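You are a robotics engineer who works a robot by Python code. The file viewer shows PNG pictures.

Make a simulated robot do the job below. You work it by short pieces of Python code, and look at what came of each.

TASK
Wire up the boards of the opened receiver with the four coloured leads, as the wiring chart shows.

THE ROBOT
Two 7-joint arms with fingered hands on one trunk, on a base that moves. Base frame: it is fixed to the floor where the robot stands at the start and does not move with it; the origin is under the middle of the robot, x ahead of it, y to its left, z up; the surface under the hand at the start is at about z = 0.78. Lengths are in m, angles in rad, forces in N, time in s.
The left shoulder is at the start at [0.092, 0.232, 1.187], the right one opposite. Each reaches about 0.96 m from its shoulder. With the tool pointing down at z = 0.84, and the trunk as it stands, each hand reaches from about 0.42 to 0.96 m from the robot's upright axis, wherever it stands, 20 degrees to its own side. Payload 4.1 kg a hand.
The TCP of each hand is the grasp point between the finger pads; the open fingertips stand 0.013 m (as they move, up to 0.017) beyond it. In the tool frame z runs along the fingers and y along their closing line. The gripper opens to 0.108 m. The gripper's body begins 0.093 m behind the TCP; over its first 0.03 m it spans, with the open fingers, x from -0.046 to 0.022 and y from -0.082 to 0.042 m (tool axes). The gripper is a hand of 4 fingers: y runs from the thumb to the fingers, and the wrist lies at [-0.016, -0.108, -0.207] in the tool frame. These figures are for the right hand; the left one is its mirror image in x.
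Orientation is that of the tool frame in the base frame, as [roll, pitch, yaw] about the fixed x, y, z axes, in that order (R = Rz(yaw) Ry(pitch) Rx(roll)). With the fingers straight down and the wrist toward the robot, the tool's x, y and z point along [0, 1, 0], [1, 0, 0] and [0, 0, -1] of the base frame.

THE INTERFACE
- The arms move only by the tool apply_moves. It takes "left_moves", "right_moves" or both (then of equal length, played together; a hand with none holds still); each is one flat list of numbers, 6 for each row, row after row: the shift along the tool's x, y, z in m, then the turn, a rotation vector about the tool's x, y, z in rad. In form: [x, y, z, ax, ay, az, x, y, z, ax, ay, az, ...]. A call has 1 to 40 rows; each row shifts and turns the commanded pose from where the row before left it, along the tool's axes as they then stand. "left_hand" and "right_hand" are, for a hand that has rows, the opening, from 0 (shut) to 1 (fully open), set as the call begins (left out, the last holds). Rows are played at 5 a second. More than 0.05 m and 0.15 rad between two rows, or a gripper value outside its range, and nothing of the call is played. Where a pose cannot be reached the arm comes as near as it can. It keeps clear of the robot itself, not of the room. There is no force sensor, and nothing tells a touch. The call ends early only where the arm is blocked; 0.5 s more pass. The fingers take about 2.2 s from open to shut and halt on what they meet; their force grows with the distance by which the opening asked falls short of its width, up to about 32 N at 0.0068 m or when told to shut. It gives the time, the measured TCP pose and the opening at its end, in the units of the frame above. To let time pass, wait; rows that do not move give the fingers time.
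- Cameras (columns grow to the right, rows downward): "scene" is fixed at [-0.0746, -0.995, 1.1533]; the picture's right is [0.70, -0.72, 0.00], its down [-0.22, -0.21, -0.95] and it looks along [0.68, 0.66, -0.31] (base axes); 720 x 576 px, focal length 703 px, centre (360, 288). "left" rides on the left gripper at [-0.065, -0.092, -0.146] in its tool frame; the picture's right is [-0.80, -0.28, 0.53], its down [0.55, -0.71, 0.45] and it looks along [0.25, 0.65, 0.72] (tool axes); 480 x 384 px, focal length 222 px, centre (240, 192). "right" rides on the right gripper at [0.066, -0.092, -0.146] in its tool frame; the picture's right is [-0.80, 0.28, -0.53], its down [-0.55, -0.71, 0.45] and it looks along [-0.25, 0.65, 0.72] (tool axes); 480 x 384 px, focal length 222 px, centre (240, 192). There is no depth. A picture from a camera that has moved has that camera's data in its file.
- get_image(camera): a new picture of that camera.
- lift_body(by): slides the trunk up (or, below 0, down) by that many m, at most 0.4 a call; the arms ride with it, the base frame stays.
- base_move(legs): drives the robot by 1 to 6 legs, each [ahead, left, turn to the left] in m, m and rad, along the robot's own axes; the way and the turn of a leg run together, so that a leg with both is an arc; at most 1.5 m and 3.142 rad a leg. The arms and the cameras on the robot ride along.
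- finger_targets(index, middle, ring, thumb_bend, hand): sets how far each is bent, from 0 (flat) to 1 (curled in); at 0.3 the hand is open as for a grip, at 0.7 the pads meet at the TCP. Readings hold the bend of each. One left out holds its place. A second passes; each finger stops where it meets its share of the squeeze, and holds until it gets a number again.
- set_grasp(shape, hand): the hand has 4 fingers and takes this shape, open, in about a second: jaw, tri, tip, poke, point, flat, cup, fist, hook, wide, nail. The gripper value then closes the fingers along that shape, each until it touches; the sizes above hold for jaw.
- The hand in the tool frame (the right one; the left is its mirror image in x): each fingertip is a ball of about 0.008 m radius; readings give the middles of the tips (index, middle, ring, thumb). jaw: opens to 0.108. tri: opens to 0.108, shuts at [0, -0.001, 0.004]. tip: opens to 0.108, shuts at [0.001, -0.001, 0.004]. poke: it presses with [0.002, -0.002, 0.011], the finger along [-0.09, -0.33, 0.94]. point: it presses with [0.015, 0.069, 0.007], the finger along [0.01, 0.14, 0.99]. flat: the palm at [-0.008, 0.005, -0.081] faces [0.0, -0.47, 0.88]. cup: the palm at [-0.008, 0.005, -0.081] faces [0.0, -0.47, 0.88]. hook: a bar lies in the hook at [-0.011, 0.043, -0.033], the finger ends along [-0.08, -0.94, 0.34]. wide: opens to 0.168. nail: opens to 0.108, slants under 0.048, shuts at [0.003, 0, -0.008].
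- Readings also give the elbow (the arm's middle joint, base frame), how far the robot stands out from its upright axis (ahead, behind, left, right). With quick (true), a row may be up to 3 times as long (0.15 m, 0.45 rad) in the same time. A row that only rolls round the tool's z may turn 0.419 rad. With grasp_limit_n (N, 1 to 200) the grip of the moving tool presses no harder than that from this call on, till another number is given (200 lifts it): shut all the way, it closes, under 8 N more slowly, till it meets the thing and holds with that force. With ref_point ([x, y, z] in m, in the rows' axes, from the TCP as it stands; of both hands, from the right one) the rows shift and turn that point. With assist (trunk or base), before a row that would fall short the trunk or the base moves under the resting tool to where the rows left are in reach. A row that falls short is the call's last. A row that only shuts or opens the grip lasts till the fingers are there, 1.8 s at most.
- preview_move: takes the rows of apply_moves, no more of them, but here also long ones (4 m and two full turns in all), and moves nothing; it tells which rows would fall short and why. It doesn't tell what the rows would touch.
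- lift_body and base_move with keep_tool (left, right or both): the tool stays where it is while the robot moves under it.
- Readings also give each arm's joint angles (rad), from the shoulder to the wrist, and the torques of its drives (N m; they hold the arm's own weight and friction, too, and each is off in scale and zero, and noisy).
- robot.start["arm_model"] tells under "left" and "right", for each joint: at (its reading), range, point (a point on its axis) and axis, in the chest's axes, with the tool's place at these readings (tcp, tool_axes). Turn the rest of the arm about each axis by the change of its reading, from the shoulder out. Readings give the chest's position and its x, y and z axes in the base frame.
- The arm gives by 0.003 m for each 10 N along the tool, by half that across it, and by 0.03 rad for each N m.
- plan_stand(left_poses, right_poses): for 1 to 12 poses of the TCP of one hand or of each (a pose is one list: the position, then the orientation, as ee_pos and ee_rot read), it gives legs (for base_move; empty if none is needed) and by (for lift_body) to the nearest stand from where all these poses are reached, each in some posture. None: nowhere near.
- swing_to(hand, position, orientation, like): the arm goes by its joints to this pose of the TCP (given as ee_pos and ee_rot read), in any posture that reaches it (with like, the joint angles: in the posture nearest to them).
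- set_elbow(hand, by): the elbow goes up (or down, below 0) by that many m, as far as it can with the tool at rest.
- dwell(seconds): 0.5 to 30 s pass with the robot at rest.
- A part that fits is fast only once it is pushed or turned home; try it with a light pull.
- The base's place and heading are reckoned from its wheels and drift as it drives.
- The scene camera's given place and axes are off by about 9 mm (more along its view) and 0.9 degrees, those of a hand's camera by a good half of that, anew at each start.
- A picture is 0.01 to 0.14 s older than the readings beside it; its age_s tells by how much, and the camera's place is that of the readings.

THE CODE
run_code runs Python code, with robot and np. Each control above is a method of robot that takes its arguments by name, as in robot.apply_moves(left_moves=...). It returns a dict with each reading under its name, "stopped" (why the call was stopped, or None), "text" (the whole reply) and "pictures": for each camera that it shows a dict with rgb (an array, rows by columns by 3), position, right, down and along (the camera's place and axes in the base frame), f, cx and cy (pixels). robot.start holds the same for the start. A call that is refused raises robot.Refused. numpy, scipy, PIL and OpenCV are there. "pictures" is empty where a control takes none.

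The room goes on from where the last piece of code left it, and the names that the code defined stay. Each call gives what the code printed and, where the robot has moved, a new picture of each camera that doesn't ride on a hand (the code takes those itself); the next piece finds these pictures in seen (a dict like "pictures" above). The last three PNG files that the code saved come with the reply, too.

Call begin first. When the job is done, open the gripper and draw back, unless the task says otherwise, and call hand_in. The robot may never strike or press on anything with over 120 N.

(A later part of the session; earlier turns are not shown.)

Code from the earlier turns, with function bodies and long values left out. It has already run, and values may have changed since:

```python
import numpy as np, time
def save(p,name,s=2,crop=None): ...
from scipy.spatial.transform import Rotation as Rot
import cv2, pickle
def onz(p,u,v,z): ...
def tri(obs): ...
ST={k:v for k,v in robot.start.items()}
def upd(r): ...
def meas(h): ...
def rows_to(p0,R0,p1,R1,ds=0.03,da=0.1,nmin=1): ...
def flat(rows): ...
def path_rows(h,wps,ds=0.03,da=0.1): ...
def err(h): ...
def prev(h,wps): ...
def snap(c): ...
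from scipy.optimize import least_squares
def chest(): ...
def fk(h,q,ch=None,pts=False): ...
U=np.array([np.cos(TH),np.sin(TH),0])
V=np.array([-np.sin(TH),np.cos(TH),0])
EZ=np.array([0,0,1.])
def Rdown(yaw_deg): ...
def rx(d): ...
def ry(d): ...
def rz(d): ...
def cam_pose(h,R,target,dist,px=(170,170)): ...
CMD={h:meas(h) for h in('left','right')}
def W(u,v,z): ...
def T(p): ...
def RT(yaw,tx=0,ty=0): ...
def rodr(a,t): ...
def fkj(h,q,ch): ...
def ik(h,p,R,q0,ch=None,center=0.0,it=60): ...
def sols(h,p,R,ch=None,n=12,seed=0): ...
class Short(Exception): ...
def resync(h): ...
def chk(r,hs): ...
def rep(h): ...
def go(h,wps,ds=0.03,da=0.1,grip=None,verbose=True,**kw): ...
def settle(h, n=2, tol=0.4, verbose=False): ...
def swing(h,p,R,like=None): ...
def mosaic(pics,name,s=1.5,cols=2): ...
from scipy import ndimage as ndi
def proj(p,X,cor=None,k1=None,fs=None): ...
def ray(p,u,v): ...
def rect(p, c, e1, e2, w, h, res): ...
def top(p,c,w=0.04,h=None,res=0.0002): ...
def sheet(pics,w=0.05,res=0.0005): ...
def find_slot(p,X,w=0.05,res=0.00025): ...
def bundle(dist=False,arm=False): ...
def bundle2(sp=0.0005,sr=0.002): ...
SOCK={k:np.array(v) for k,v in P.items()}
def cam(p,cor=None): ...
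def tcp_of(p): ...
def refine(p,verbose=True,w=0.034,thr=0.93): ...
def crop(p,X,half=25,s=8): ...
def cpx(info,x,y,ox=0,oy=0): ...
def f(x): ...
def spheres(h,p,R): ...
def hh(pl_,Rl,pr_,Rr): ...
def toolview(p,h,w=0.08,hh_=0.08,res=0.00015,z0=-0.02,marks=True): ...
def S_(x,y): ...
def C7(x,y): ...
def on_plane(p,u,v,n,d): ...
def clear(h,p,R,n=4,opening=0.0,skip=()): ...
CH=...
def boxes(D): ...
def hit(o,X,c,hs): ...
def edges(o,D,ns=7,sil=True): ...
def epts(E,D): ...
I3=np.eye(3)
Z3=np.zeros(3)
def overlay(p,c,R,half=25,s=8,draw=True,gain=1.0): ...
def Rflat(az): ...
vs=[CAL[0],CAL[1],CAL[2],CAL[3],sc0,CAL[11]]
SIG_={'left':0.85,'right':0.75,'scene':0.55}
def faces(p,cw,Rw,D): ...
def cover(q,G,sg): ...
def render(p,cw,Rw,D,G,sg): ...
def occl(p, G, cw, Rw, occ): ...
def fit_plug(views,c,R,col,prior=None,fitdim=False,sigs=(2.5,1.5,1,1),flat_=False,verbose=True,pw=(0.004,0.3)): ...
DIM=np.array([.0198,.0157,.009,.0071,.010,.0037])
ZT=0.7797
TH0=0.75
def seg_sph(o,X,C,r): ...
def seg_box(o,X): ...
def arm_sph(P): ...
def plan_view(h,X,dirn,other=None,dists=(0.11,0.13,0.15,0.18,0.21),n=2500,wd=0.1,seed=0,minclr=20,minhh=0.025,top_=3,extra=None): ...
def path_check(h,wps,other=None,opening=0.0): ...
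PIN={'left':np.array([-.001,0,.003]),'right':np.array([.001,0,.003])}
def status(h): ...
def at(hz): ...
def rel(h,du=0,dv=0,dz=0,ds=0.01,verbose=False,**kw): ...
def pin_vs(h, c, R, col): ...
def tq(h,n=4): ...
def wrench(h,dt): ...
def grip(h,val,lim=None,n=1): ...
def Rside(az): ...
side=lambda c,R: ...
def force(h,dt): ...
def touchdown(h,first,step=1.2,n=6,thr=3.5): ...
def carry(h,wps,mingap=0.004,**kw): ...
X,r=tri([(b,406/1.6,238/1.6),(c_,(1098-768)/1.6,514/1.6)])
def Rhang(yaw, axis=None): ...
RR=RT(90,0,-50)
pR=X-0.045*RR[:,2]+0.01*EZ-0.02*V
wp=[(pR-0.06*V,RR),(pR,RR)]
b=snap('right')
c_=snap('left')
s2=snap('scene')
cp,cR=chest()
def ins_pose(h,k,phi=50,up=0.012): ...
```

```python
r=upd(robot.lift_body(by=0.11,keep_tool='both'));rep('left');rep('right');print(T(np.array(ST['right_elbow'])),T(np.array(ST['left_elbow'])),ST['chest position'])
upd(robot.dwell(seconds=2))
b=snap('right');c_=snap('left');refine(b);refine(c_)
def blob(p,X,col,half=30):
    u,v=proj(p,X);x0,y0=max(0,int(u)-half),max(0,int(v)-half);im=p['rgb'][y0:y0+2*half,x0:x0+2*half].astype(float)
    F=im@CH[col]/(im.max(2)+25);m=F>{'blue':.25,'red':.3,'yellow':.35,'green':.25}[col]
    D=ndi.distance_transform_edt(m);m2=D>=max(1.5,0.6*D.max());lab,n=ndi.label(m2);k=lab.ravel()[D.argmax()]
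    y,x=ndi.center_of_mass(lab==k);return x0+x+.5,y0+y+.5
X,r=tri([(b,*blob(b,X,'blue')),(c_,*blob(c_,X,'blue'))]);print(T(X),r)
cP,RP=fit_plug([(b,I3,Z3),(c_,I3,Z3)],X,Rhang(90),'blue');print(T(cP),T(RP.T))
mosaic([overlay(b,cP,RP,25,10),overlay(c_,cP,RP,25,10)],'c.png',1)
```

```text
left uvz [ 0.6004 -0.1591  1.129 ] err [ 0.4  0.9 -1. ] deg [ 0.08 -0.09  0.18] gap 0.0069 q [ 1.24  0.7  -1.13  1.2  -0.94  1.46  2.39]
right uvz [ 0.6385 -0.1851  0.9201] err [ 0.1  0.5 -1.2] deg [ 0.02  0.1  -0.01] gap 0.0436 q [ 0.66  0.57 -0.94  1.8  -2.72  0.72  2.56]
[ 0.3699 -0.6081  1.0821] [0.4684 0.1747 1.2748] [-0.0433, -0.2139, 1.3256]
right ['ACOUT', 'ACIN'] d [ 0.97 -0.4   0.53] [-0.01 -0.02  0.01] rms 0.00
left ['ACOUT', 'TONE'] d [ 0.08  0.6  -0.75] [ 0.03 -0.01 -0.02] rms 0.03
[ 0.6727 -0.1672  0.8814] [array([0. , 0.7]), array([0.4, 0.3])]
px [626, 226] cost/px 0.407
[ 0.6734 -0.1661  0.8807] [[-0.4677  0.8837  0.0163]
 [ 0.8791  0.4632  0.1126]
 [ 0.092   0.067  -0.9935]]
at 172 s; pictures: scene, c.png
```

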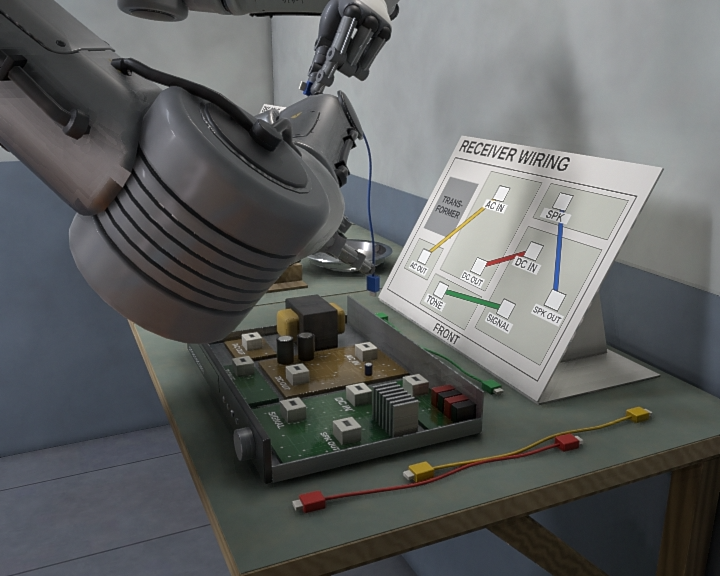

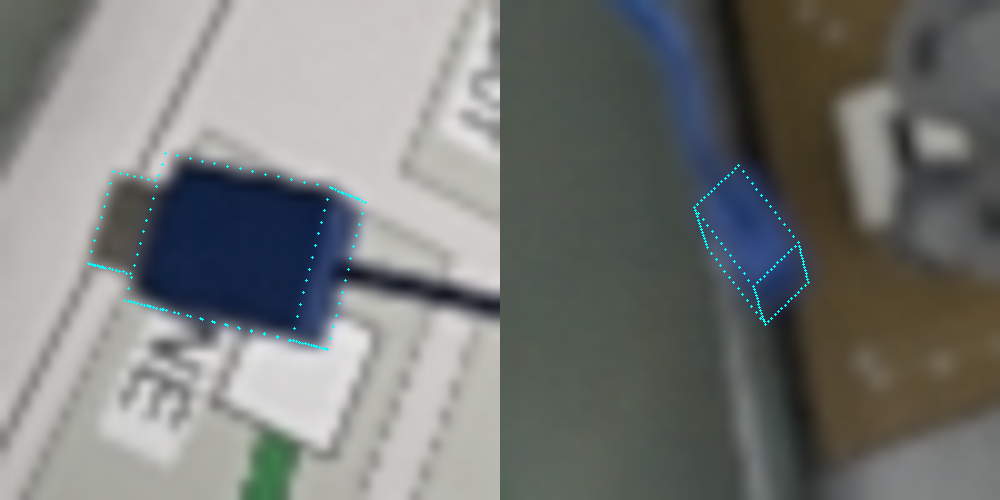

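```python
def grasp_pose(h,c,R,phi=50,back=0.003,ydir=None):
    a=R[:,2];y=R[:,0];ydir=(V if h=='right' else -V) if ydir is None else ydir
    if y@ydir<0: y=-y
    t=np.cross(y,a);f=np.radians(phi)*(1 if h=='right' else -1);z=np.cos(f)*a-np.sin(f)*t
    Rt=np.array([np.cross(y,z),y,z]).T;return c-back*a-Rt@PIN[h],Rt
def intool(p,c,R):
    t,Rt=tcp_of(p);return Rt.T@(c-t),Rt.T@R
pg,Rg=grasp_pose('right',cP,RP)
wp=[(pg-0.035*Rg[:,2],Rg),(pg,Rg)];path_check('right',wp,opening=0.03)
go('right',wp[:1],ds=0.01,da=0.07)
b=snap('right');c_=snap('left');s_=snap('scene');refine(b);refine(c_)
cP,RP=fit_plug([(b,I3,Z3),(c_,I3,Z3),(s_,I3,Z3)],cP,RP,'blue',sigs=(1.5,1,1));print(T(cP),T(RP.T))
pg,Rg=grasp_pose('right',cP,RP)
def goto_true(h,p,R,pic,**kw):
    # move by the difference between the wanted pose and the pose seen in pic
    t,Rt=tcp_of(pic);CMD[h]=(t,Rt);return go(h,[(p,R)],**kw)
goto_true('right',pg,Rg,b,ds=0.008)
b=snap('right');c_=snap('left');s_=snap('scene');refine(b);refine(c_)
print('plug in tool',intool(b,cP,RP)[0]*1000,'want',Rg.T@(cP-pg)*1000)
mosaic([overlay(b,cP,RP,50,5),overlay(c_,cP,RP,25,10),overlay(s_,cP,RP,25,10)],'c.png',1,3)
```

```text
right clear (38.1, 'trafo', 'ixDIP') hands (0.089, 'ixT', 'palm2') joint margin 0.20 [ 1.2  0.6 -1.8  1.4 -2.3 -0.2  2.5]
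right uvz [ 0.6439 -0.1785  0.904 ] err [-1.9  2.7 -1.5] deg [ 0.09  0.19 -0.14] gap 0.0436 q [ 1.21  0.7  -1.74  1.51 -2.18 -0.17  2.33]
right ['ACOUT', 'DCOUT', 'ACIN'] d [-0.91 -0.3   0.2 ] [ 0.05 -0.05  0.07] rms 0.02
left ['ACOUT', 'TONE', 'ACIN'] d [ 0.07  0.54 -0.75] [ 0.02 -0.02 -0.07] rms 0.03
px [772, 228, 477] cost/px 0.530
[ 0.6735 -0.1657  0.8811] [[-0.6734  0.7393  0.0003]
 [ 0.7375  0.6718  0.0687]
 [ 0.0506  0.0465 -0.9976]]
right uvz [ 0.6718 -0.1654  0.8847] err [-0.2  1.7 -2. ] deg [ 0.03 -0.09  0.42] gap 0.0436 q [ 1.46  0.48 -2.12  1.21 -2.39 -0.56  2.75]
right ['ACOUT', 'ACIN'] d [ 0.59 -0.94  0.59] [ 0.03  0.05 -0.02] rms 0.01
left ['ACOUT', 'TONE', 'DCOUT', 'SIG'] d [ 0.84  0.78 -1.23] [ 0.05 -0.04  0.03] rms 0.02
plug in tool [3.3348 0.258  3.0228] want [3.2981 0.     4.9284]
at 177 s; pictures: scene, c.png
```

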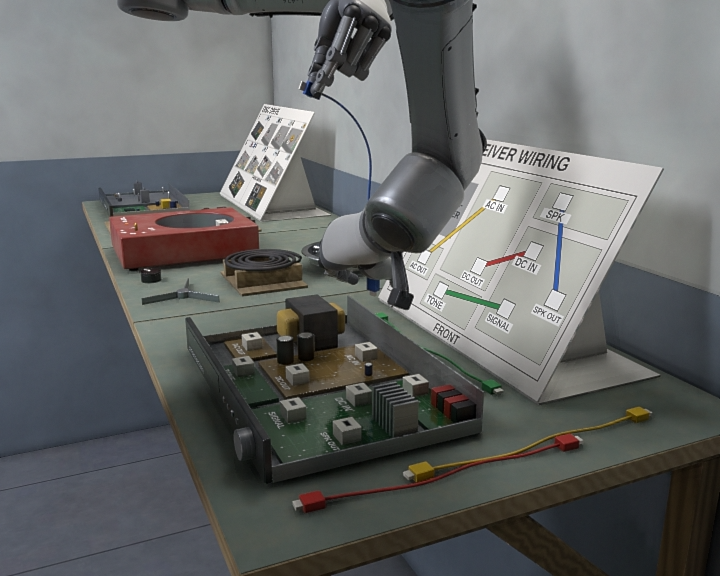

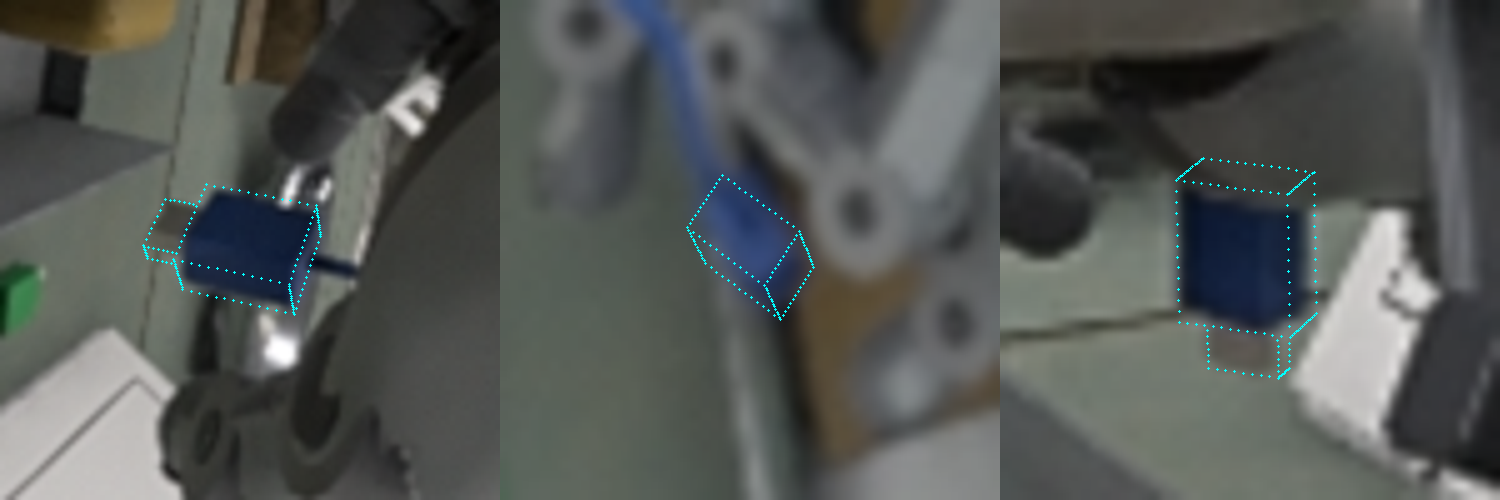

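```python
import inspect
GAM=2.2
def lin(x): return (np.maximum(x,0)/255)**GAM
def unlin(x): return 255*np.maximum(x,1e-5)**(1/GAM)
def fit_plug(views,c,R,col,prior=None,fitdim=False,sigs=(2.5,1.5,1,1),flat_=False,verbose=True,pw=(0.004,0.3),dbg=None):
    D=DIM.copy();c=np.array(c,float);c0,R0=c.copy(),R.copy()
    for it,sm in enumerate(sigs):
        dat=[]
        for v in views:
            p,M,t=v[:3];occ=v[3] if len(v)>3 else None
            sg=SIG_[p['cam']]*sm;cw,Rw=M@c+t,M@R;u,v_=proj(p,cw);Hh,Ww=p['rgb'].shape[:2]
            hf=int(0.026*p['f']/((cw-cam(p)[0])@cam(p)[1][:,2])*1.3+8)
            x0,x1,y0,y1=max(0,int(u)-hf),min(Ww,int(u)+hf),max(0,int(v_)-hf),min(Hh,int(v_)+hf)
            im=np.ascontiguousarray(p['rgb'][y0:y1,x0:x1]);yy,xx=np.mgrid[y0:y1,x0:x1];G=np.c_[xx.ravel(),yy.ravel()]+0.5
            m=(render(p,cw,Rw,D,G,0.5).sum(1)>0.3).reshape(xx.shape)
            k=int(round(1+sm));md=ndi.binary_dilation(m,iterations=k)
            bg=lin(cv2.inpaint(im,md.astype(np.uint8),2,cv2.INPAINT_TELEA).astype(float));imf=lin(im.astype(float))
            if sm>1:
                e=SIG_[p['cam']]*np.sqrt(sm*sm-1);imf=cv2.GaussianBlur(imf,(0,0),e);bg=cv2.GaussianBlur(bg,(0,0),e)
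            sel=ndi.binary_dilation(md,iterations=1).ravel()&~occl(p,G,cw,Rw,occ)
            G=G[sel];Il=imf.reshape(-1,3)[sel];I_=unlin(Il);B=bg.reshape(-1,3)[sel]
            A=render(p,cw,Rw,D,G,sg);Y=Il-(1-A.sum(1))[:,None]*B
            ch=I_@CH[col];good=ch>0.6*np.percentile(ch,97);hue=Il[good].mean(0);hue/=hue.max()
            H_=np.array([hue]*3+[[1,.96,.90]]*3);Ab=(A[:,None,:]*H_.T[None]).reshape(-1,6);w=np.ones(len(G))
            sc2=(unlin(Il+0.001)-I_)/0.001;sc2=np.minimum(sc2,900).ravel()**2
            k0=np.r_[[Il[good].max(1).mean()*0.7]*3,[lin(120.)]*3]
            for j in range(5):
                ww=np.repeat(w,3)*sc2;lam=0.3*300**2;kf=np.linalg.solve((Ab*ww[:,None]).T@Ab+lam*np.eye(6),(Ab*ww[:,None]).T@Y.ravel()+lam*k0);kf=np.maximum(kf,0.004)
                r=unlin((Ab@kf).reshape(-1,3)+(1-A.sum(1))[:,None]*B)-I_;w=1/(1+(r**2).sum(1)/25**2)
            dat.append((p,M,t,G,I_,B,kf[:,None]*H_,sg))
        def f(x):
            Rn=cv2.Rodrigues(x[3:6])[0]@R;cn=c+x[:3];Dn=D+x[6:] if fitdim else D;r=[]
            for p,M,t,G,I_,B,C,sg in dat:
                A=render(p,M@cn+t,M@Rn,Dn,G,sg);e=unlin(A@C+(1-A.sum(1))[:,None]*B)-I_
                n2=(e**2).sum(1,keepdims=True)/18**2+1e-9;r.append((e/18*np.sqrt(np.log1p(n2)/n2)).ravel()/sm)
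            r.append((cn-c0)/pw[0]);r.append(cv2.Rodrigues(Rn@R0.T)[0].ravel()/pw[1])
            if flat_: r.append(np.array([Rn[2,0],Rn[2,2]])/0.003)
            if flat_==2: r.append([(cn[2]-ZT-Dn[2]/2)/0.0001])
            if prior: r.append(prior(cn,Rn))
            return np.concatenate(r)
        sc_=np.array([1e-3]*3+[.05]*3+([1e-3]*6 if fitdim else []))
        s=least_squares(lambda y:f((y-1)*sc_),np.ones(len(sc_)),diff_step=1e-2,max_nfev=12);x=(s.x-1)*sc_
        c=c+x[:3];R=cv2.Rodrigues(x[3:6])[0]@R
        if fitdim: D=D+x[6:]
    global LASTCOST;LASTCOST=2*s.cost/sum(len(d[3]) for d in dat)
    if verbose: print('px',[len(d[3]) for d in dat],'cost/px %.3f'%LASTCOST)
    return (c,R,D) if fitdim else (c,R)
def az(v): return np.degrees(np.arctan2(v@V,v@U))
for GAM in(1.0,2.2):
    c,R,D=fit_plug([(p,I3,Z3) for p in vs],W(.4819,-.4546,.7842),Rflat(179),'red',fitdim=True,flat_=True,sigs=(1,1,1));print(GAM,T(c),D*1000)
    c,R,D=fit_plug([(b,I3,Z3),(c_,I3,Z3),(s_,I3,Z3)],cP,Rhang(115,RP[:,2]),'blue',sigs=(1,1,1),fitdim=True);print(T(c),az(R[:,0]),T(R[:,2]),D*1000)
    c,R=fit_plug([(b,I3,Z3),(c_,I3,Z3),(s_,I3,Z3)],cP,Rhang(115,RP[:,2]),'blue',sigs=(1,1,1));print(T(c),az(R[:,0]),T(R[:,2]))
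mosaic([overlay(b,c,R,25,10),overlay(c_,c,R,25,10),overlay(s_,c,R,25,10)],'c.png',1,3)
```

```text
px [378, 571, 973, 802, 845, 488] cost/px 0.198
1.0 [ 0.4818 -0.4546  0.7842] [19.7055 15.636   9.0564  6.9597  9.945   3.5174]
px [862, 207, 444] cost/px 0.365
[ 0.6729 -0.1663  0.8817] 108.36948666434209 [-0.0117 -0.0204 -0.9997] [18.7119 15.514   9.0176  7.3548 10.2745  3.0624]
px [891, 210, 457] cost/px 0.406
[ 0.673  -0.1657  0.8819] 107.71287043970013 [ 0.0073 -0.0213 -0.9997]
px [377, 570, 978, 796, 870, 491] cost/px 0.211
2.2 [ 0.4816 -0.4546  0.7839] [19.7688 15.5164  9.8279  6.7438  9.737   3.9688]
px [904, 215, 472] cost/px 0.405
[ 0.6729 -0.1662  0.8816] 109.547828745342 [-0.0095 -0.0154 -0.9998] [19.1668 15.8866  9.3585  7.225  10.2054  3.1686]
px [911, 204, 472] cost/px 0.402
[ 0.673  -0.1655  0.8816] 111.12550957451383 [ 0.0171  0.0045 -0.9998]
at 177 s; pictures: c.png
```

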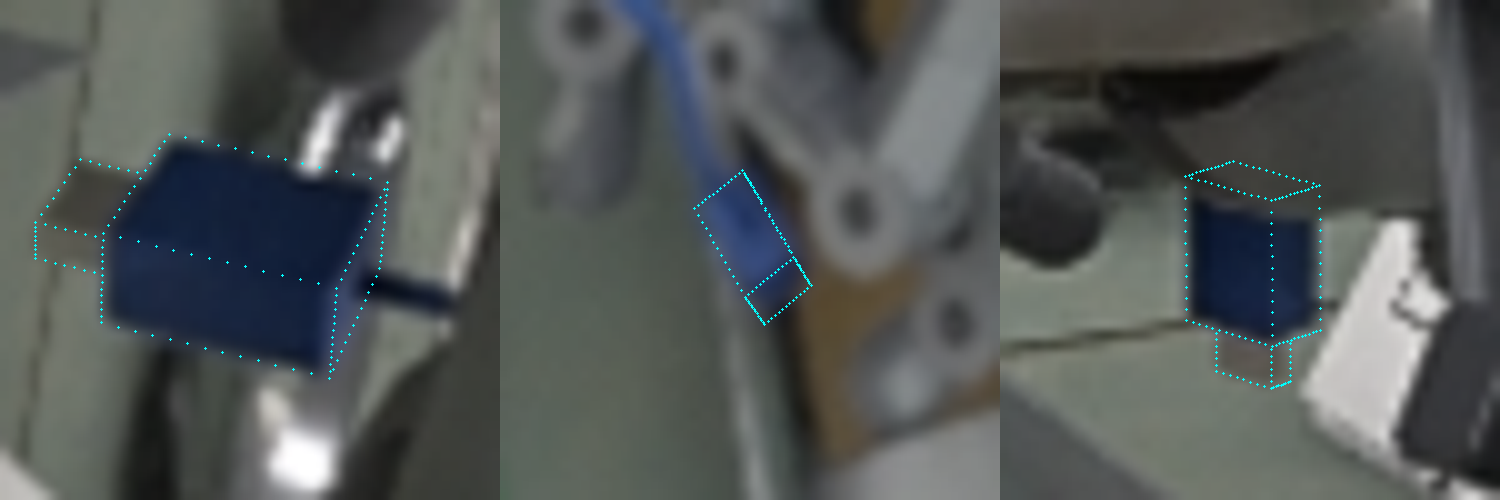

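```python
GAM=1.8;DIM=np.array([.0197,.0157,.0094,.007,.010,.0038])
cP,RP=c,R
pg,Rg=grasp_pose('right',cP,RP)
goto_true('right',pg,Rg,b,ds=0.008,da=0.06,grip=0.28)
for i in range(2):
    b=snap('right');refine(b);e=T(pg-tcp_of(b)[0])*1000;print('to go',e)
    if np.linalg.norm(e)<0.9: break
    rel('right',*e)
b=snap('right');refine(b);c_=snap('left');refine(c_);print('plug in tool',intool(b,cP,RP)[0]*1000,'want',Rg.T@(cP-pg)*1000)
i1=[overlay(b,cP,RP,40,6),overlay(c_,cP,RP,24,10)]
grip('right',0.0,20,3)
b2=snap('right');refine(b2);c2=snap('left');refine(c2)
mosaic(i1+[overlay(b2,cP,RP,40,6,gain=1.5),overlay(c2,cP,RP,24,10)],'c.png',1.2,2)
```

```text
right uvz [ 0.6739 -0.168   0.8911] err [ 2.5 -1.9  3.8] deg [-0.17 -0.11 -0.29] gap 0.0295 q [ 1.2   0.62 -1.7   1.41 -2.1  -0.03  2.35]
right ['ACOUT', 'DCOUT', 'ACIN'] d [ 1.02 -1.57  0.72] [ 0.05  0.09 -0.02] rms 0.02
to go [-0.4204  2.3605 -1.9544]
right ['ACOUT', 'DCOUT', 'ACIN'] d [-0.24 -0.42 -0.05] [0.03 0.01 0.1 ] rms 0.01
to go [ 1.3914 -0.2528  0.4654]
right ['ACOUT', 'DCOUT', 'ACIN'] d [ 0.39 -1.28  0.25] [ 0.   -0.03  0.01] rms 0.01
left ['ACOUT', 'TONE', 'DCOUT', 'SIG'] d [ 0.83  0.77 -1.18] [ 0.05 -0.04  0.03] rms 0.02
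plug in tool [ 3.0654 -0.6462  5.4664] want [3.2981 0.     4.9284]
right gap 0.0003 tips [0.0019, 0.007, 0.0053] [0.0003, -0.0091, 0.0035]
right ['ACOUT', 'ACIN'] d [ 0.53 -1.38  0.35] [-0.01 -0.    0.02] rms 0.00
left ['ACOUT', 'TONE', 'DCOUT', 'SIG'] d [ 0.88  0.78 -1.23] [ 0.05 -0.05  0.03] rms 0.02
at 184 s; pictures: scene, c.png
```

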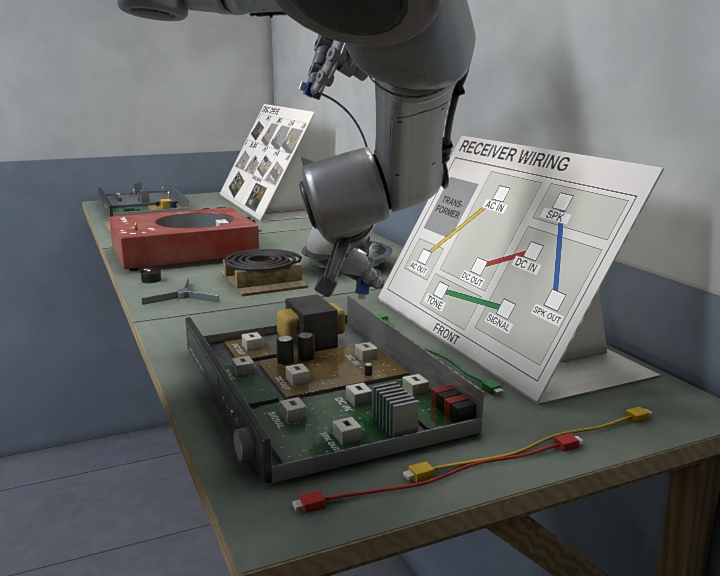

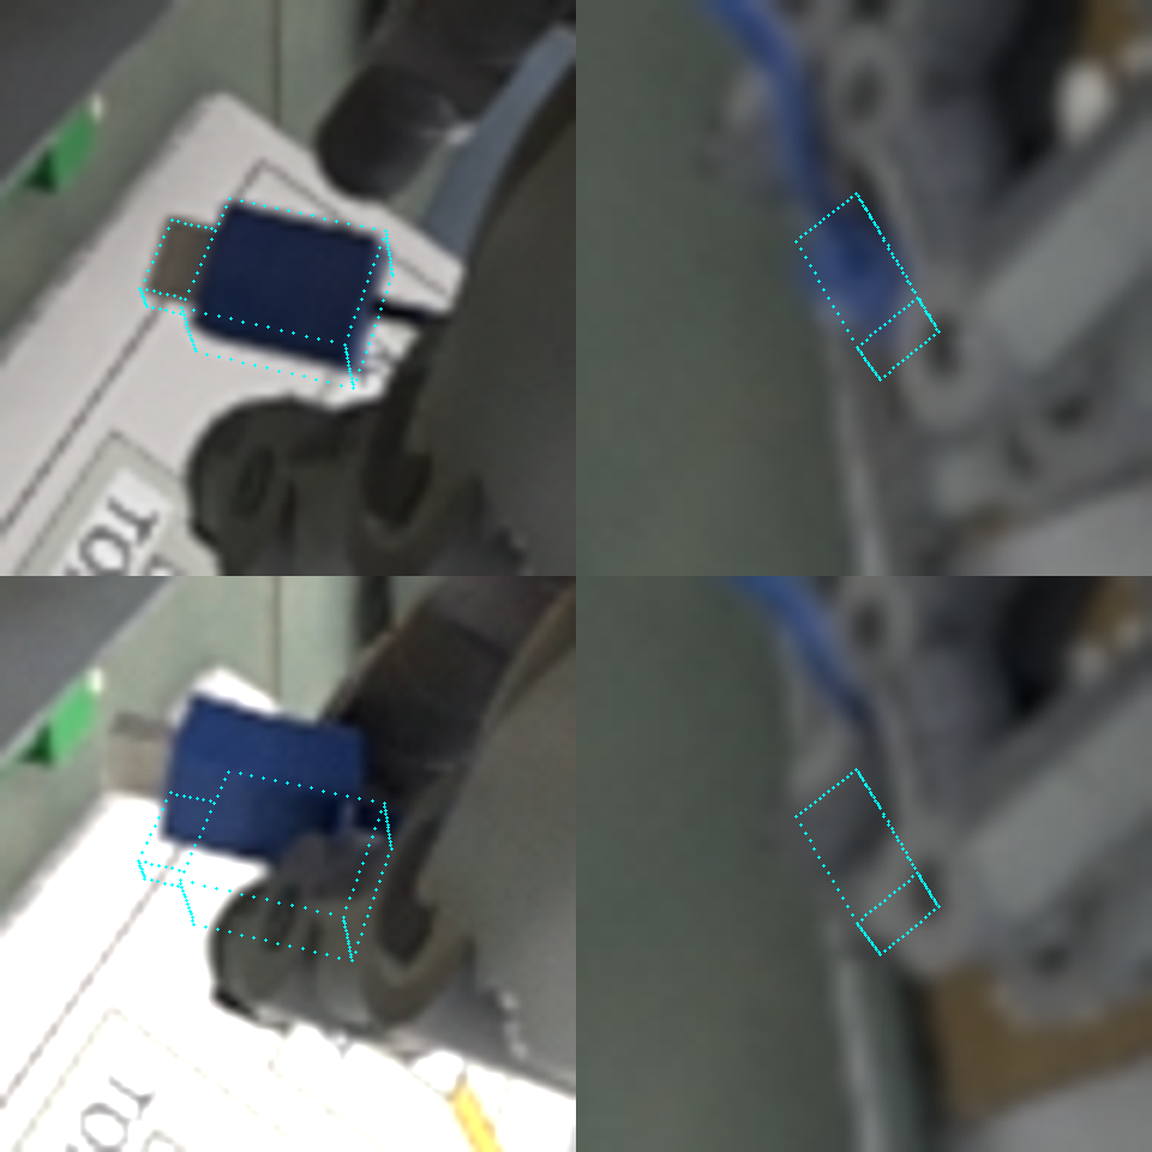

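```python
i0=[crop(b,cP,40,6)[0],crop(b2,cP,40,6)[0]]
c,R=fit_plug([(b,I3,Z3),(c_,I3,Z3)],cP,Rhang(125,RP[:,2]),'blue',sigs=(1.5,1,1));print('before closing',T(c),az(R[:,0]),T(R[:,2]),'tool y az',az(tcp_of(b)[1][:,1]),intool(b,c,R)[0]*1000)
i0=[overlay(b,c,R,24,10),overlay(c_,c,R,24,10)]
grip('right',0.36,None,8);upd(robot.dwell(seconds=2))
b=snap('right');refine(b);c_=snap('left');refine(c_);s_=snap('scene')
c,R=fit_plug([(b,I3,Z3),(c_,I3,Z3)],cP,Rhang(120,RP[:,2]),'blue');print('now',T(c),az(R[:,0]),T(R[:,2]),intool(b,c,R)[0]*1000)
mosaic(i0+[overlay(s_,c,R,60,4,False),overlay(b,c,R,24,10),overlay(c_,c,R,24,10),overlay(s_,c,R,24,10)],'c.png',1,3)
```

```text
px [892, 214] cost/px 0.482
before closing [ 0.6749 -0.1624  0.8805] 134.23512069073553 [-0.0255 -0.0214 -0.9994] tool y az 110.84413990172112 [2.1543 1.5719 8.3604]
right gap 0.0377 tips [0.0002, 0.027, 0.0045] [-0.0023, -0.0273, 0.0037]
right ['ACOUT', 'ACIN'] d [ 0.52 -1.34  0.34] [-0.01 -0.    0.02] rms 0.00
left ['ACOUT', 'TONE', 'DCOUT', 'SIG'] d [ 0.87  0.74 -1.25] [ 0.06 -0.05  0.03] rms 0.02
px [909, 210] cost/px 0.571
now [ 0.6783 -0.1629  0.8819] 127.20288261824298 [-0.0371 -0.114  -0.9928] [-0.4593  0.0131  9.6237]
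at 189 s; pictures: scene, c.png
```

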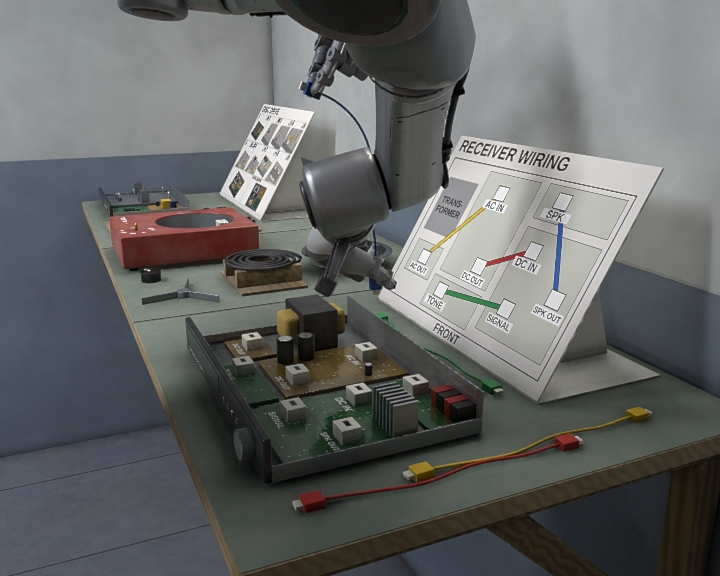

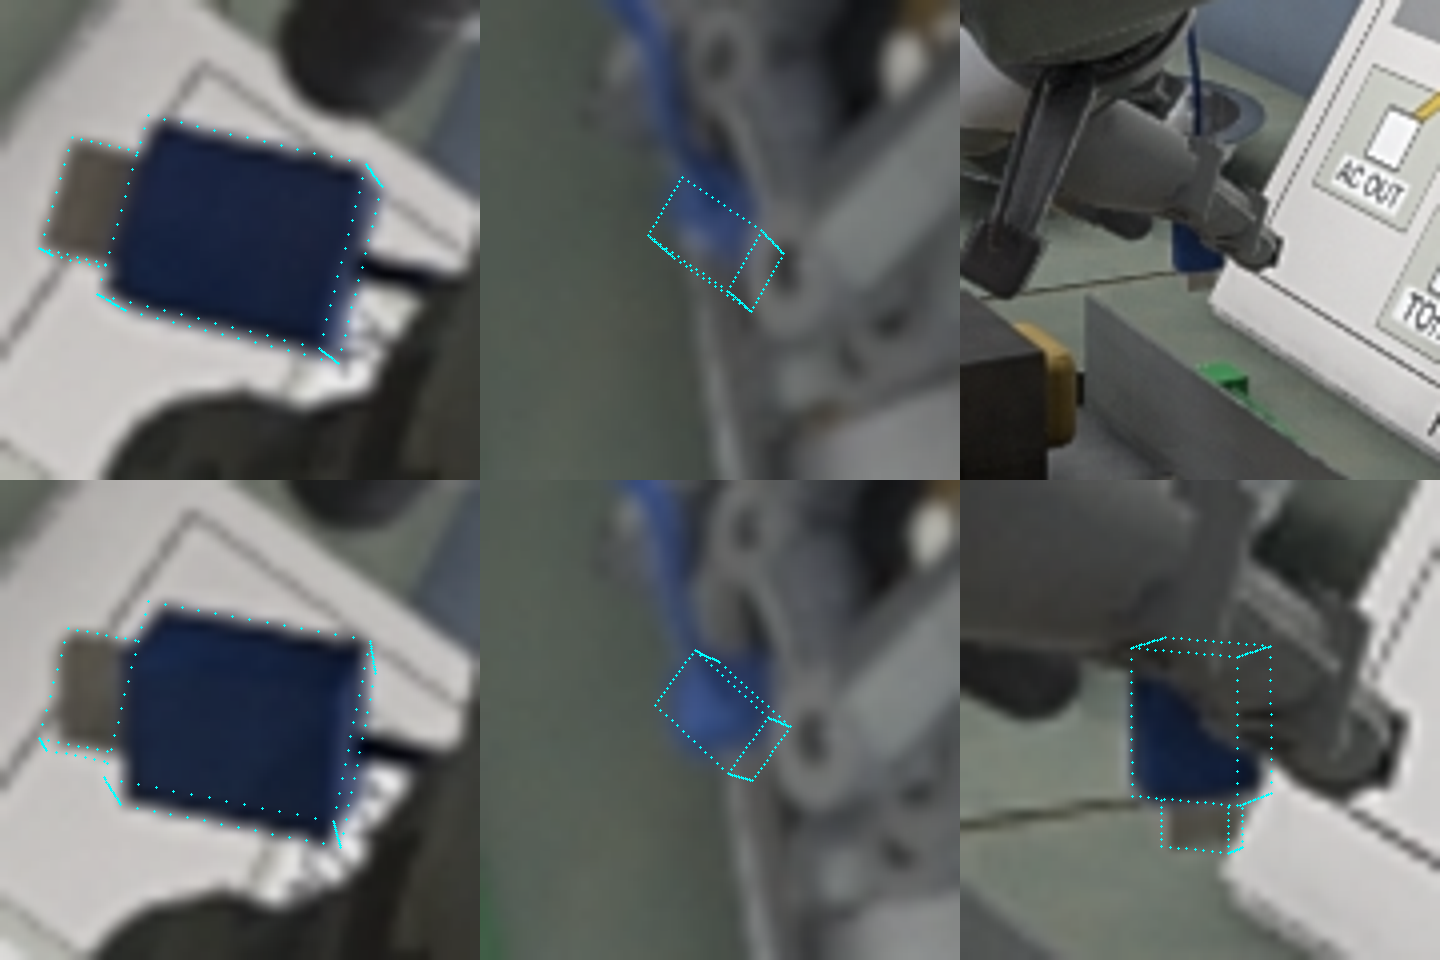

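```python
go('right',[(CMD['right'][0]-0.035*CMD['right'][1][:,2],None)],ds=0.01)
seq=[]
for i in range(5):
    b=snap('right');c_=snap('left');s_=snap('scene');seq.append((b,c_,s_,ST['t']));upd(robot.dwell(seconds=1.5 if i<3 else 5))
for b,c_,s_,t in seq: refine(b,False);refine(c_,False)
mosaic([crop(x[k],cP,19,8)[0] for k in range(3) for x in seq],'c.png',1,5);print([x[3] for x in seq])
```

```text
right uvz [ 0.6435 -0.1736  0.9078] err [-3.5  0.2 -0. ] deg [-0.26 -0.08 -0.32] gap 0.0377 q [ 1.09  0.7  -1.52  1.55 -2.12  0.12  2.25]
[190.7, 192.3, 193.8, 195.3, 200.3]
at 205 s; pictures: scene, c.png
```

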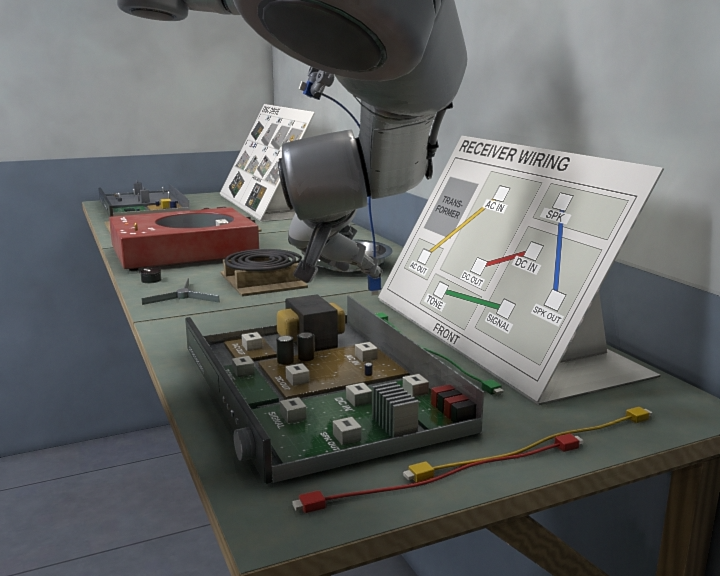

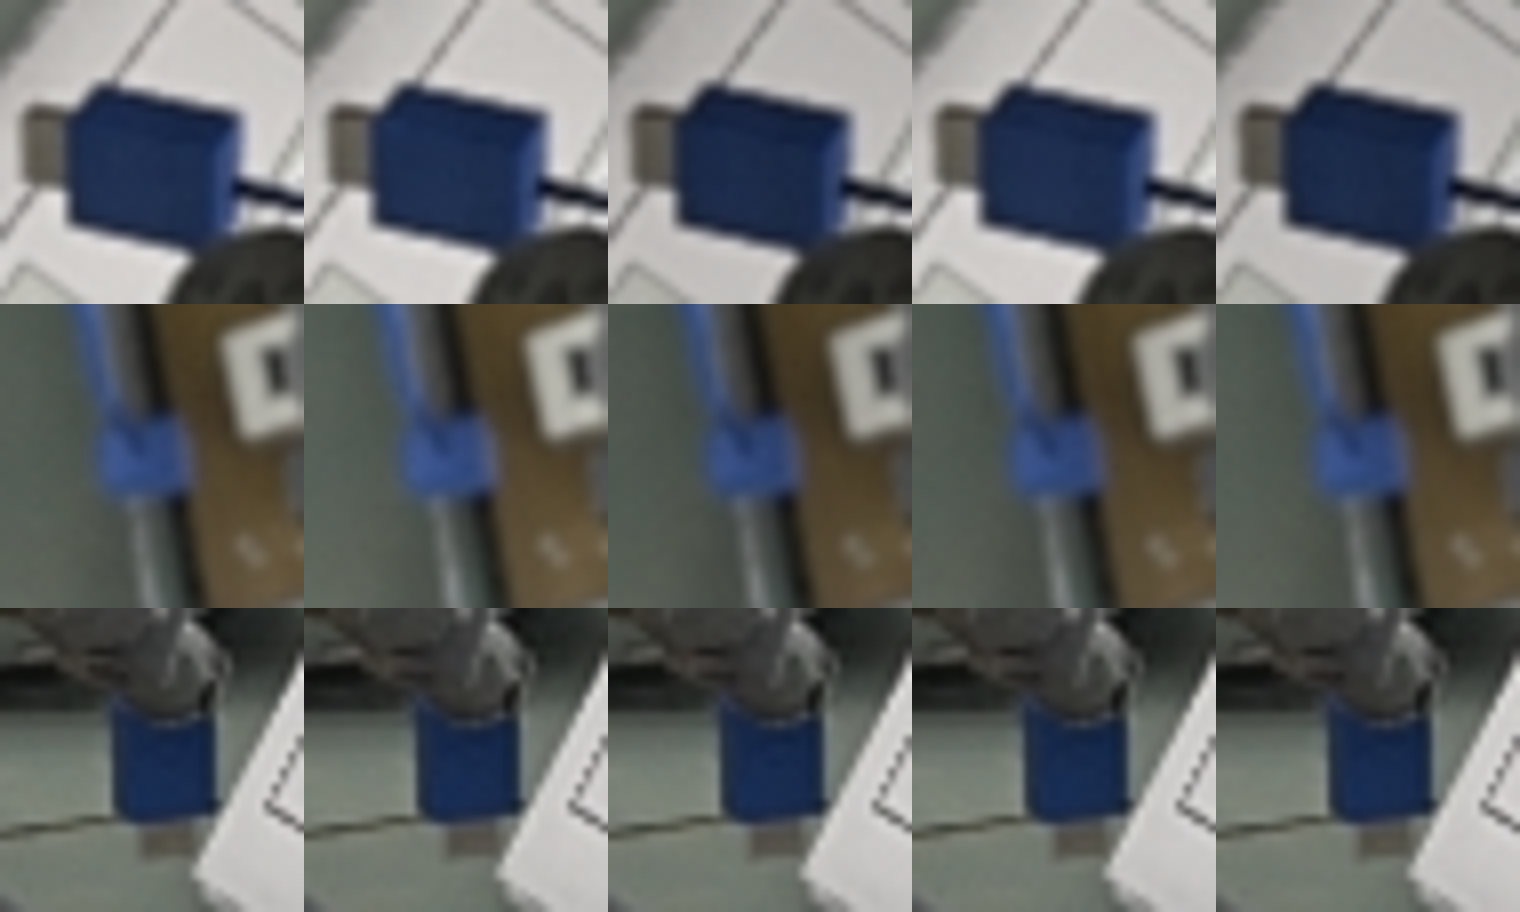

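```python
go('right',[(W(.62,-.27,.93),RT(90,0,-50))],ds=0.02)
def fs(h): print(ST[h+'_shape'],ST[h+'_bend'],'gap',ST[h+'_finger_gap'],ST[h+'_fingertips'])
fs('right')
upd(robot.finger_targets(middle=1.0,ring=1.0,hand='right'));fs('right')
upd(robot.finger_targets(index=0.62,thumb_bend=0.62,hand='right'));fs('right')
upd(robot.finger_targets(index=0.8,thumb_bend=0.8,hand='right'));fs('right')
upd(robot.finger_targets(index=0.58,thumb_bend=0.58,hand='right'));fs('right')
upd(robot.finger_targets(middle=0.4,ring=0.3,hand='right'));fs('right')
grip('right',0.3,None,4);fs('right')
grip('right',0.15,None,4);fs('right')
```

```text
right uvz [ 0.6177 -0.2706  0.9317] err [-2.3 -0.6  1.7] deg [ 0.1  -0.02 -0.49] gap 0.0377 q [ 0.54  0.76 -0.84  1.93 -2.58  0.65  2.45]
tip [0.55, 0.93, 0.95, 0.56] gap 0.0377 [[0.0002, 0.027, 0.0045], [-0.009, -0.004, -0.051], [-0.0269, -0.0066, -0.0606], [-0.0023, -0.0273, 0.0037]]
fingers [0.55, 1.0, 1.0, 0.56] gap 0.0399 [[0.0002, 0.027, 0.0045], [-0.0101, -0.0082, -0.0622], [-0.0269, -0.0092, -0.0665], [-0.0023, -0.0273, 0.0037]]
fingers [0.62, 1.0, 1.0, 0.62] gap 0.0235 [[0.009, 0.0183, 0.0049], [-0.0101, -0.0082, -0.0622], [-0.0269, -0.0092, -0.0665], [-0.0012, -0.0191, 0.0024]]
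fingers [0.71, 1.0, 1.0, 0.75] gap 0.0001 [[0.0078, 0.009, 0.0022], [-0.0101, -0.0082, -0.0622], [-0.0269, -0.0092, -0.0665], [0.003, -0.0004, 0.0001]]
fingers [0.57, 1.0, 1.0, 0.57] gap 0.0374 [[0.0078, 0.0253, 0.0047], [-0.0101, -0.0082, -0.0622], [-0.0269, -0.0092, -0.0665], [-0.0013, -0.0265, 0.0029]]
fingers [0.57, 0.87, 0.88, 0.57] gap 0.0376 [[0.0078, 0.0253, 0.0047], [-0.0112, -0.0043, -0.0405], [-0.0295, -0.0076, -0.0465], [-0.0013, -0.0265, 0.0029]]
right gap 0.0307 tips [0.0013, 0.0239, 0.0044] [-0.0014, -0.0235, 0.003]
tip [0.58, 0.93, 0.95, 0.59] gap 0.0307 [[0.0013, 0.0239, 0.0044], [-0.0091, -0.0037, -0.0511], [-0.0267, -0.0083, -0.0607], [-0.0014, -0.0235, 0.003]]
right gap 0.0133 tips [0.0, 0.0147, 0.0051] [0.0003, -0.0162, 0.0033]
tip [0.64, 0.93, 0.95, 0.65] gap 0.0133 [[0.0, 0.0147, 0.0051], [-0.0096, -0.0038, -0.0497], [-0.0267, -0.0068, -0.0592], [0.0003, -0.0162, 0.0033]]
at 216 s; pictures: scene
```

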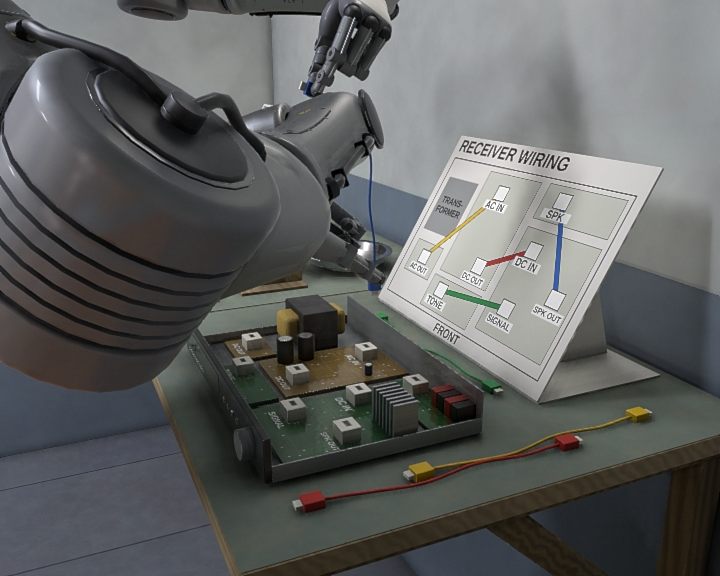

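```python
def about(p,R,c,axis,deg):
    D=Rot.from_rotvec(np.array(axis)*np.radians(deg)).as_matrix();return c+D@(p-c),D@R
wp=[about(*CMD['left'],W(.665,-.175,.88),EZ,d) for d in(-17,-34,-50)]
path_check('left',wp)
go('left',wp,ds=0.01,da=0.05);print(ST['left_finger_gap'])
go('right',[(W(.625,-.22,.915),RT(105,0,-55))],ds=0.015,grip=0.36)
upd(robot.dwell(seconds=1.5))
def look(X,col,R0,cams=('right','left','scene'),yaws=(-40,0,40),hf=22,useblob=True):
    P=[snap(c) for c in cams]
    for p in P:
        if p['cam']!='scene': refine(p,False)
    if useblob:
        X,r=tri([(p,*blob(p,X,col)) for p in P]);print('blob',T(X),r)
    best=None
    for y in yaws:
        c,R=fit_plug([(p,I3,Z3) for p in P],X,R0@rz(y),col,sigs=(1.8,1,1),verbose=False,pw=(0.004,0.5));print('  ',T(c),'yaw %.1f'%az(R[:,0]),T(R[:,2]).round(3),'cost %.3f'%LASTCOST)
        if best is None or LASTCOST<best[0]: best=(LASTCOST,c,R)
    _,c,R=best
    mosaic([overlay(p,c,R,hf,10) for p in P]+[overlay(p,c,R,hf,10,False,1.5) for p in P],'c.png',1,len(P))
    return c,R,P
cP,RP,P=look(W(.67,-.18,.882),'blue',Rhang(120))
```

```text
left clear (230.6, 'chart', 'wrist') hands (0.102, 'ixT', 'rMCP') joint margin 0.00 [ 1.6  0.4 -1.8  0.6 -0.7  2.   1.4]
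left uvz [ 0.6365 -0.115   1.1283] err [ 1.8  0.5 -1.7] deg [ 0.08 -0.23  0.36] gap 0.0068 q [ 1.57  0.42 -1.73  0.65 -0.73  1.99  1.39]
0.0068
right uvz [ 0.6259 -0.2211  0.9161] err [ 0.9 -1.1  1.1] deg [-0.14  0.08 -0.36] gap 0.0358 q [ 0.74  0.77 -1.12  1.74 -2.35  0.32  2.2 ]
blob [ 0.6785 -0.1764  0.8797] [array([-1.4,  0.1]), array([ 0.2, -0.1]), array([ 0. , -1.3])]
   [ 0.6788 -0.1751  0.8808] yaw 142.2 [-0.021 -0.06  -0.998] cost 0.645
   [ 0.6782 -0.1759  0.8812] yaw 127.9 [ 0.039  0.001 -0.999] cost 0.643
   [ 0.6791 -0.1754  0.8808] yaw 96.5 [-0.076 -0.114 -0.991] cost 0.733
at 222 s; pictures: scene, c.png
```

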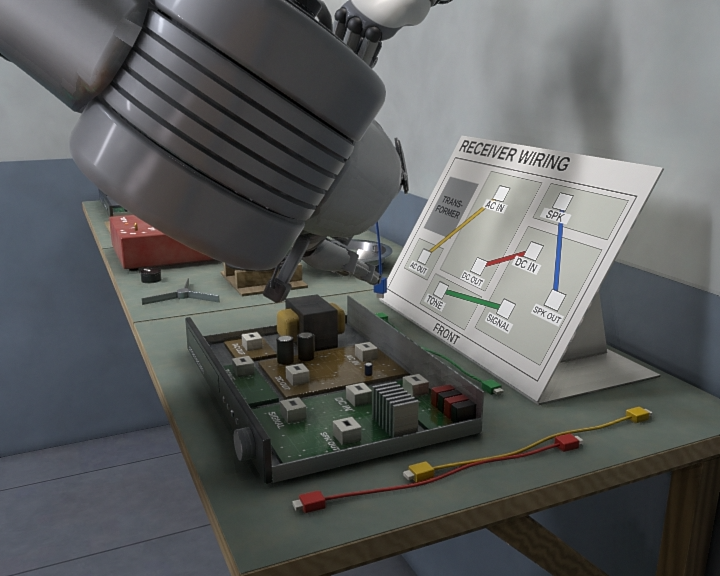

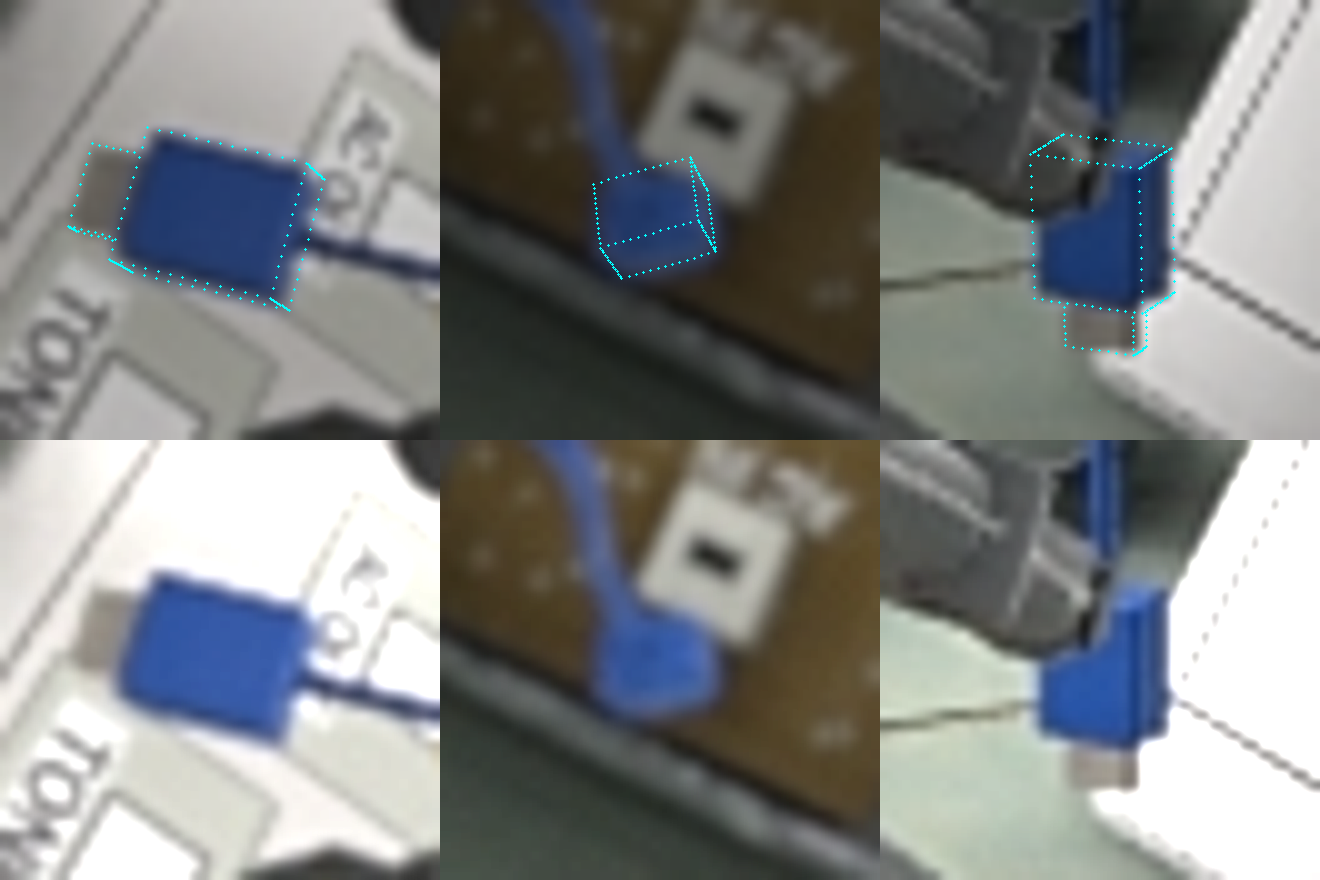

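```python
def standoff(h,c,yaw,phi=55,back=0.05,up=0.012):
    R=RT(yaw,0,-phi if h=='right' else phi);return c-back*R[:,2]+up*EZ,R
PP=list(P)
for yaw in(80,128):
    w=standoff('right',cP,yaw);path_check('right',[w],opening=0.02);go('right',[w],ds=0.015,da=0.08)
    p=snap('right');refine(p,False);PP.append(p)
PP.append(snap('scene'))
for y in(-15,15):
    c,R=fit_plug([(p,I3,Z3) for p in PP],cP,RP@rz(y),'blue',sigs=(1.5,1,1,1));print(T(c),az(R[:,0]),T(R[:,2]))
cP,RP=c,R
mosaic([overlay(p,c,R,20,10) for p in PP],'c.png',1,3)
```

```text
right clear (67.8, 'trafo', 'ixT') hands (0.103, 'ixT', 'rMCP') joint margin -1.00 [ 0.1 -0.  -0.3  1.8 -2.9  0.9  1.7]
["right hand out of reach, approached as far as the arm can: row 6 (row 6: the arm would meet the robot's body; short by 0.003 m and 0.035 rad)"] None
Traceback (most recent call last):
  File "code50", line 6, in <module>
    w=standoff('right',cP,yaw);path_check('right',[w],opening=0.02);go('right',[w],ds=0.015,da=0.08)
                                                                    ~~^^^^^^^^^^^^^^^^^^^^^^^^^^^^^^
  File "code11", line 16, in go
    r=upd(robot.apply_moves(**a,**kw));chk(r,[h])
                                       ~~~^^^^^^^
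  File "code11", line 8, in chk
    print(bad,r['stopped']);raise Short()
                            ^^^^^^^^^^^^^
Short
at 224 s; pictures: scene
```

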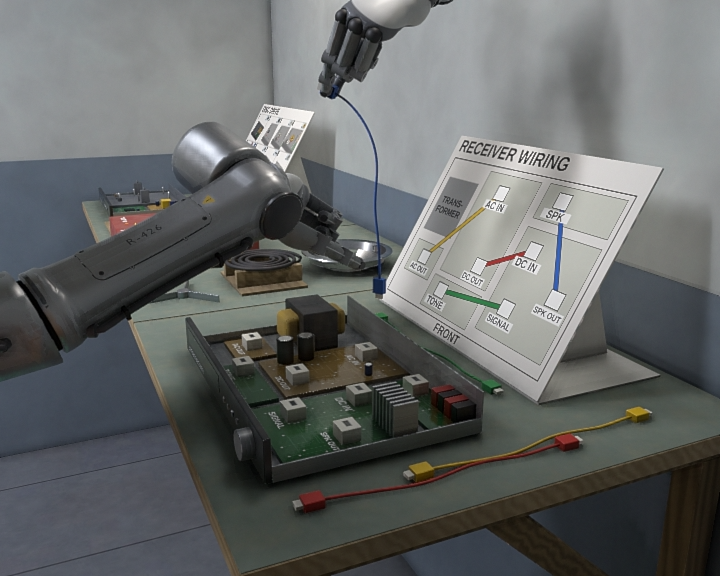

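```python
p=snap('right');refine(p,False);PP.append(p);PP.append(snap('scene'))
for y in(-15,15):
    c,R=fit_plug([(p,I3,Z3) for p in PP],cP,RP@rz(y),'blue',sigs=(1.5,1,1,1));print(T(c),az(R[:,0]),T(R[:,2]))
cP,RP=c,R
mosaic([overlay(p,c,R,20,10) for p in PP],'c.png',1,3)
def safe(h,wps,minclr=8,minhh=0.015,opening=0.0,**kw):
    a,b_,m=path_check(h,wps,opening=opening)
    if a<minclr or b_<minhh or m<0.05: print('NOT SAFE');raise Short()
    return go(h,wps,**kw)
go('right',[(W(.60,-.28,.95),RT(95,0,-50)),(W(.62,-.45,1.0),RT(100,0,-55))])
p,R=CMD['right']
for s in sols('right',p,R,n=14): print(round(s[0],2),s[1].round(2),T(s[2][3]).round(2))
```

```text
px [545, 222, 479, 719, 479] cost/px 0.721
[ 0.6786 -0.1749  0.88  ] 138.99256729739093 [-0.0339 -0.0516 -0.9981]
px [566, 246, 473, 696, 473] cost/px 0.694
[ 0.6784 -0.1747  0.8802] 118.61486856116838 [ 0.0013 -0.0363 -0.9993]
right uvz [ 0.6173 -0.4526  1.0003] err [-2.7 -2.6  0.3] deg [ 0.32 -0.01  0.33] gap 0.0355 q [ 0.09  0.67 -0.04  1.83 -1.7   0.98  1.14]
0.68 [ 0.31  1.16 -0.69  1.83 -1.23  0.37  1.05] [ 0.22 -0.79  1.18]
0.61 [ 1.34  1.34 -1.96  1.86 -2.03 -0.29  2.29] [ 0.35 -0.76  1.38]
0.59 [ 0.5   1.3  -1.08  1.92 -0.61  0.1   0.51] [ 0.25 -0.8   1.23]
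at 227 s; pictures: scene, c.png
```

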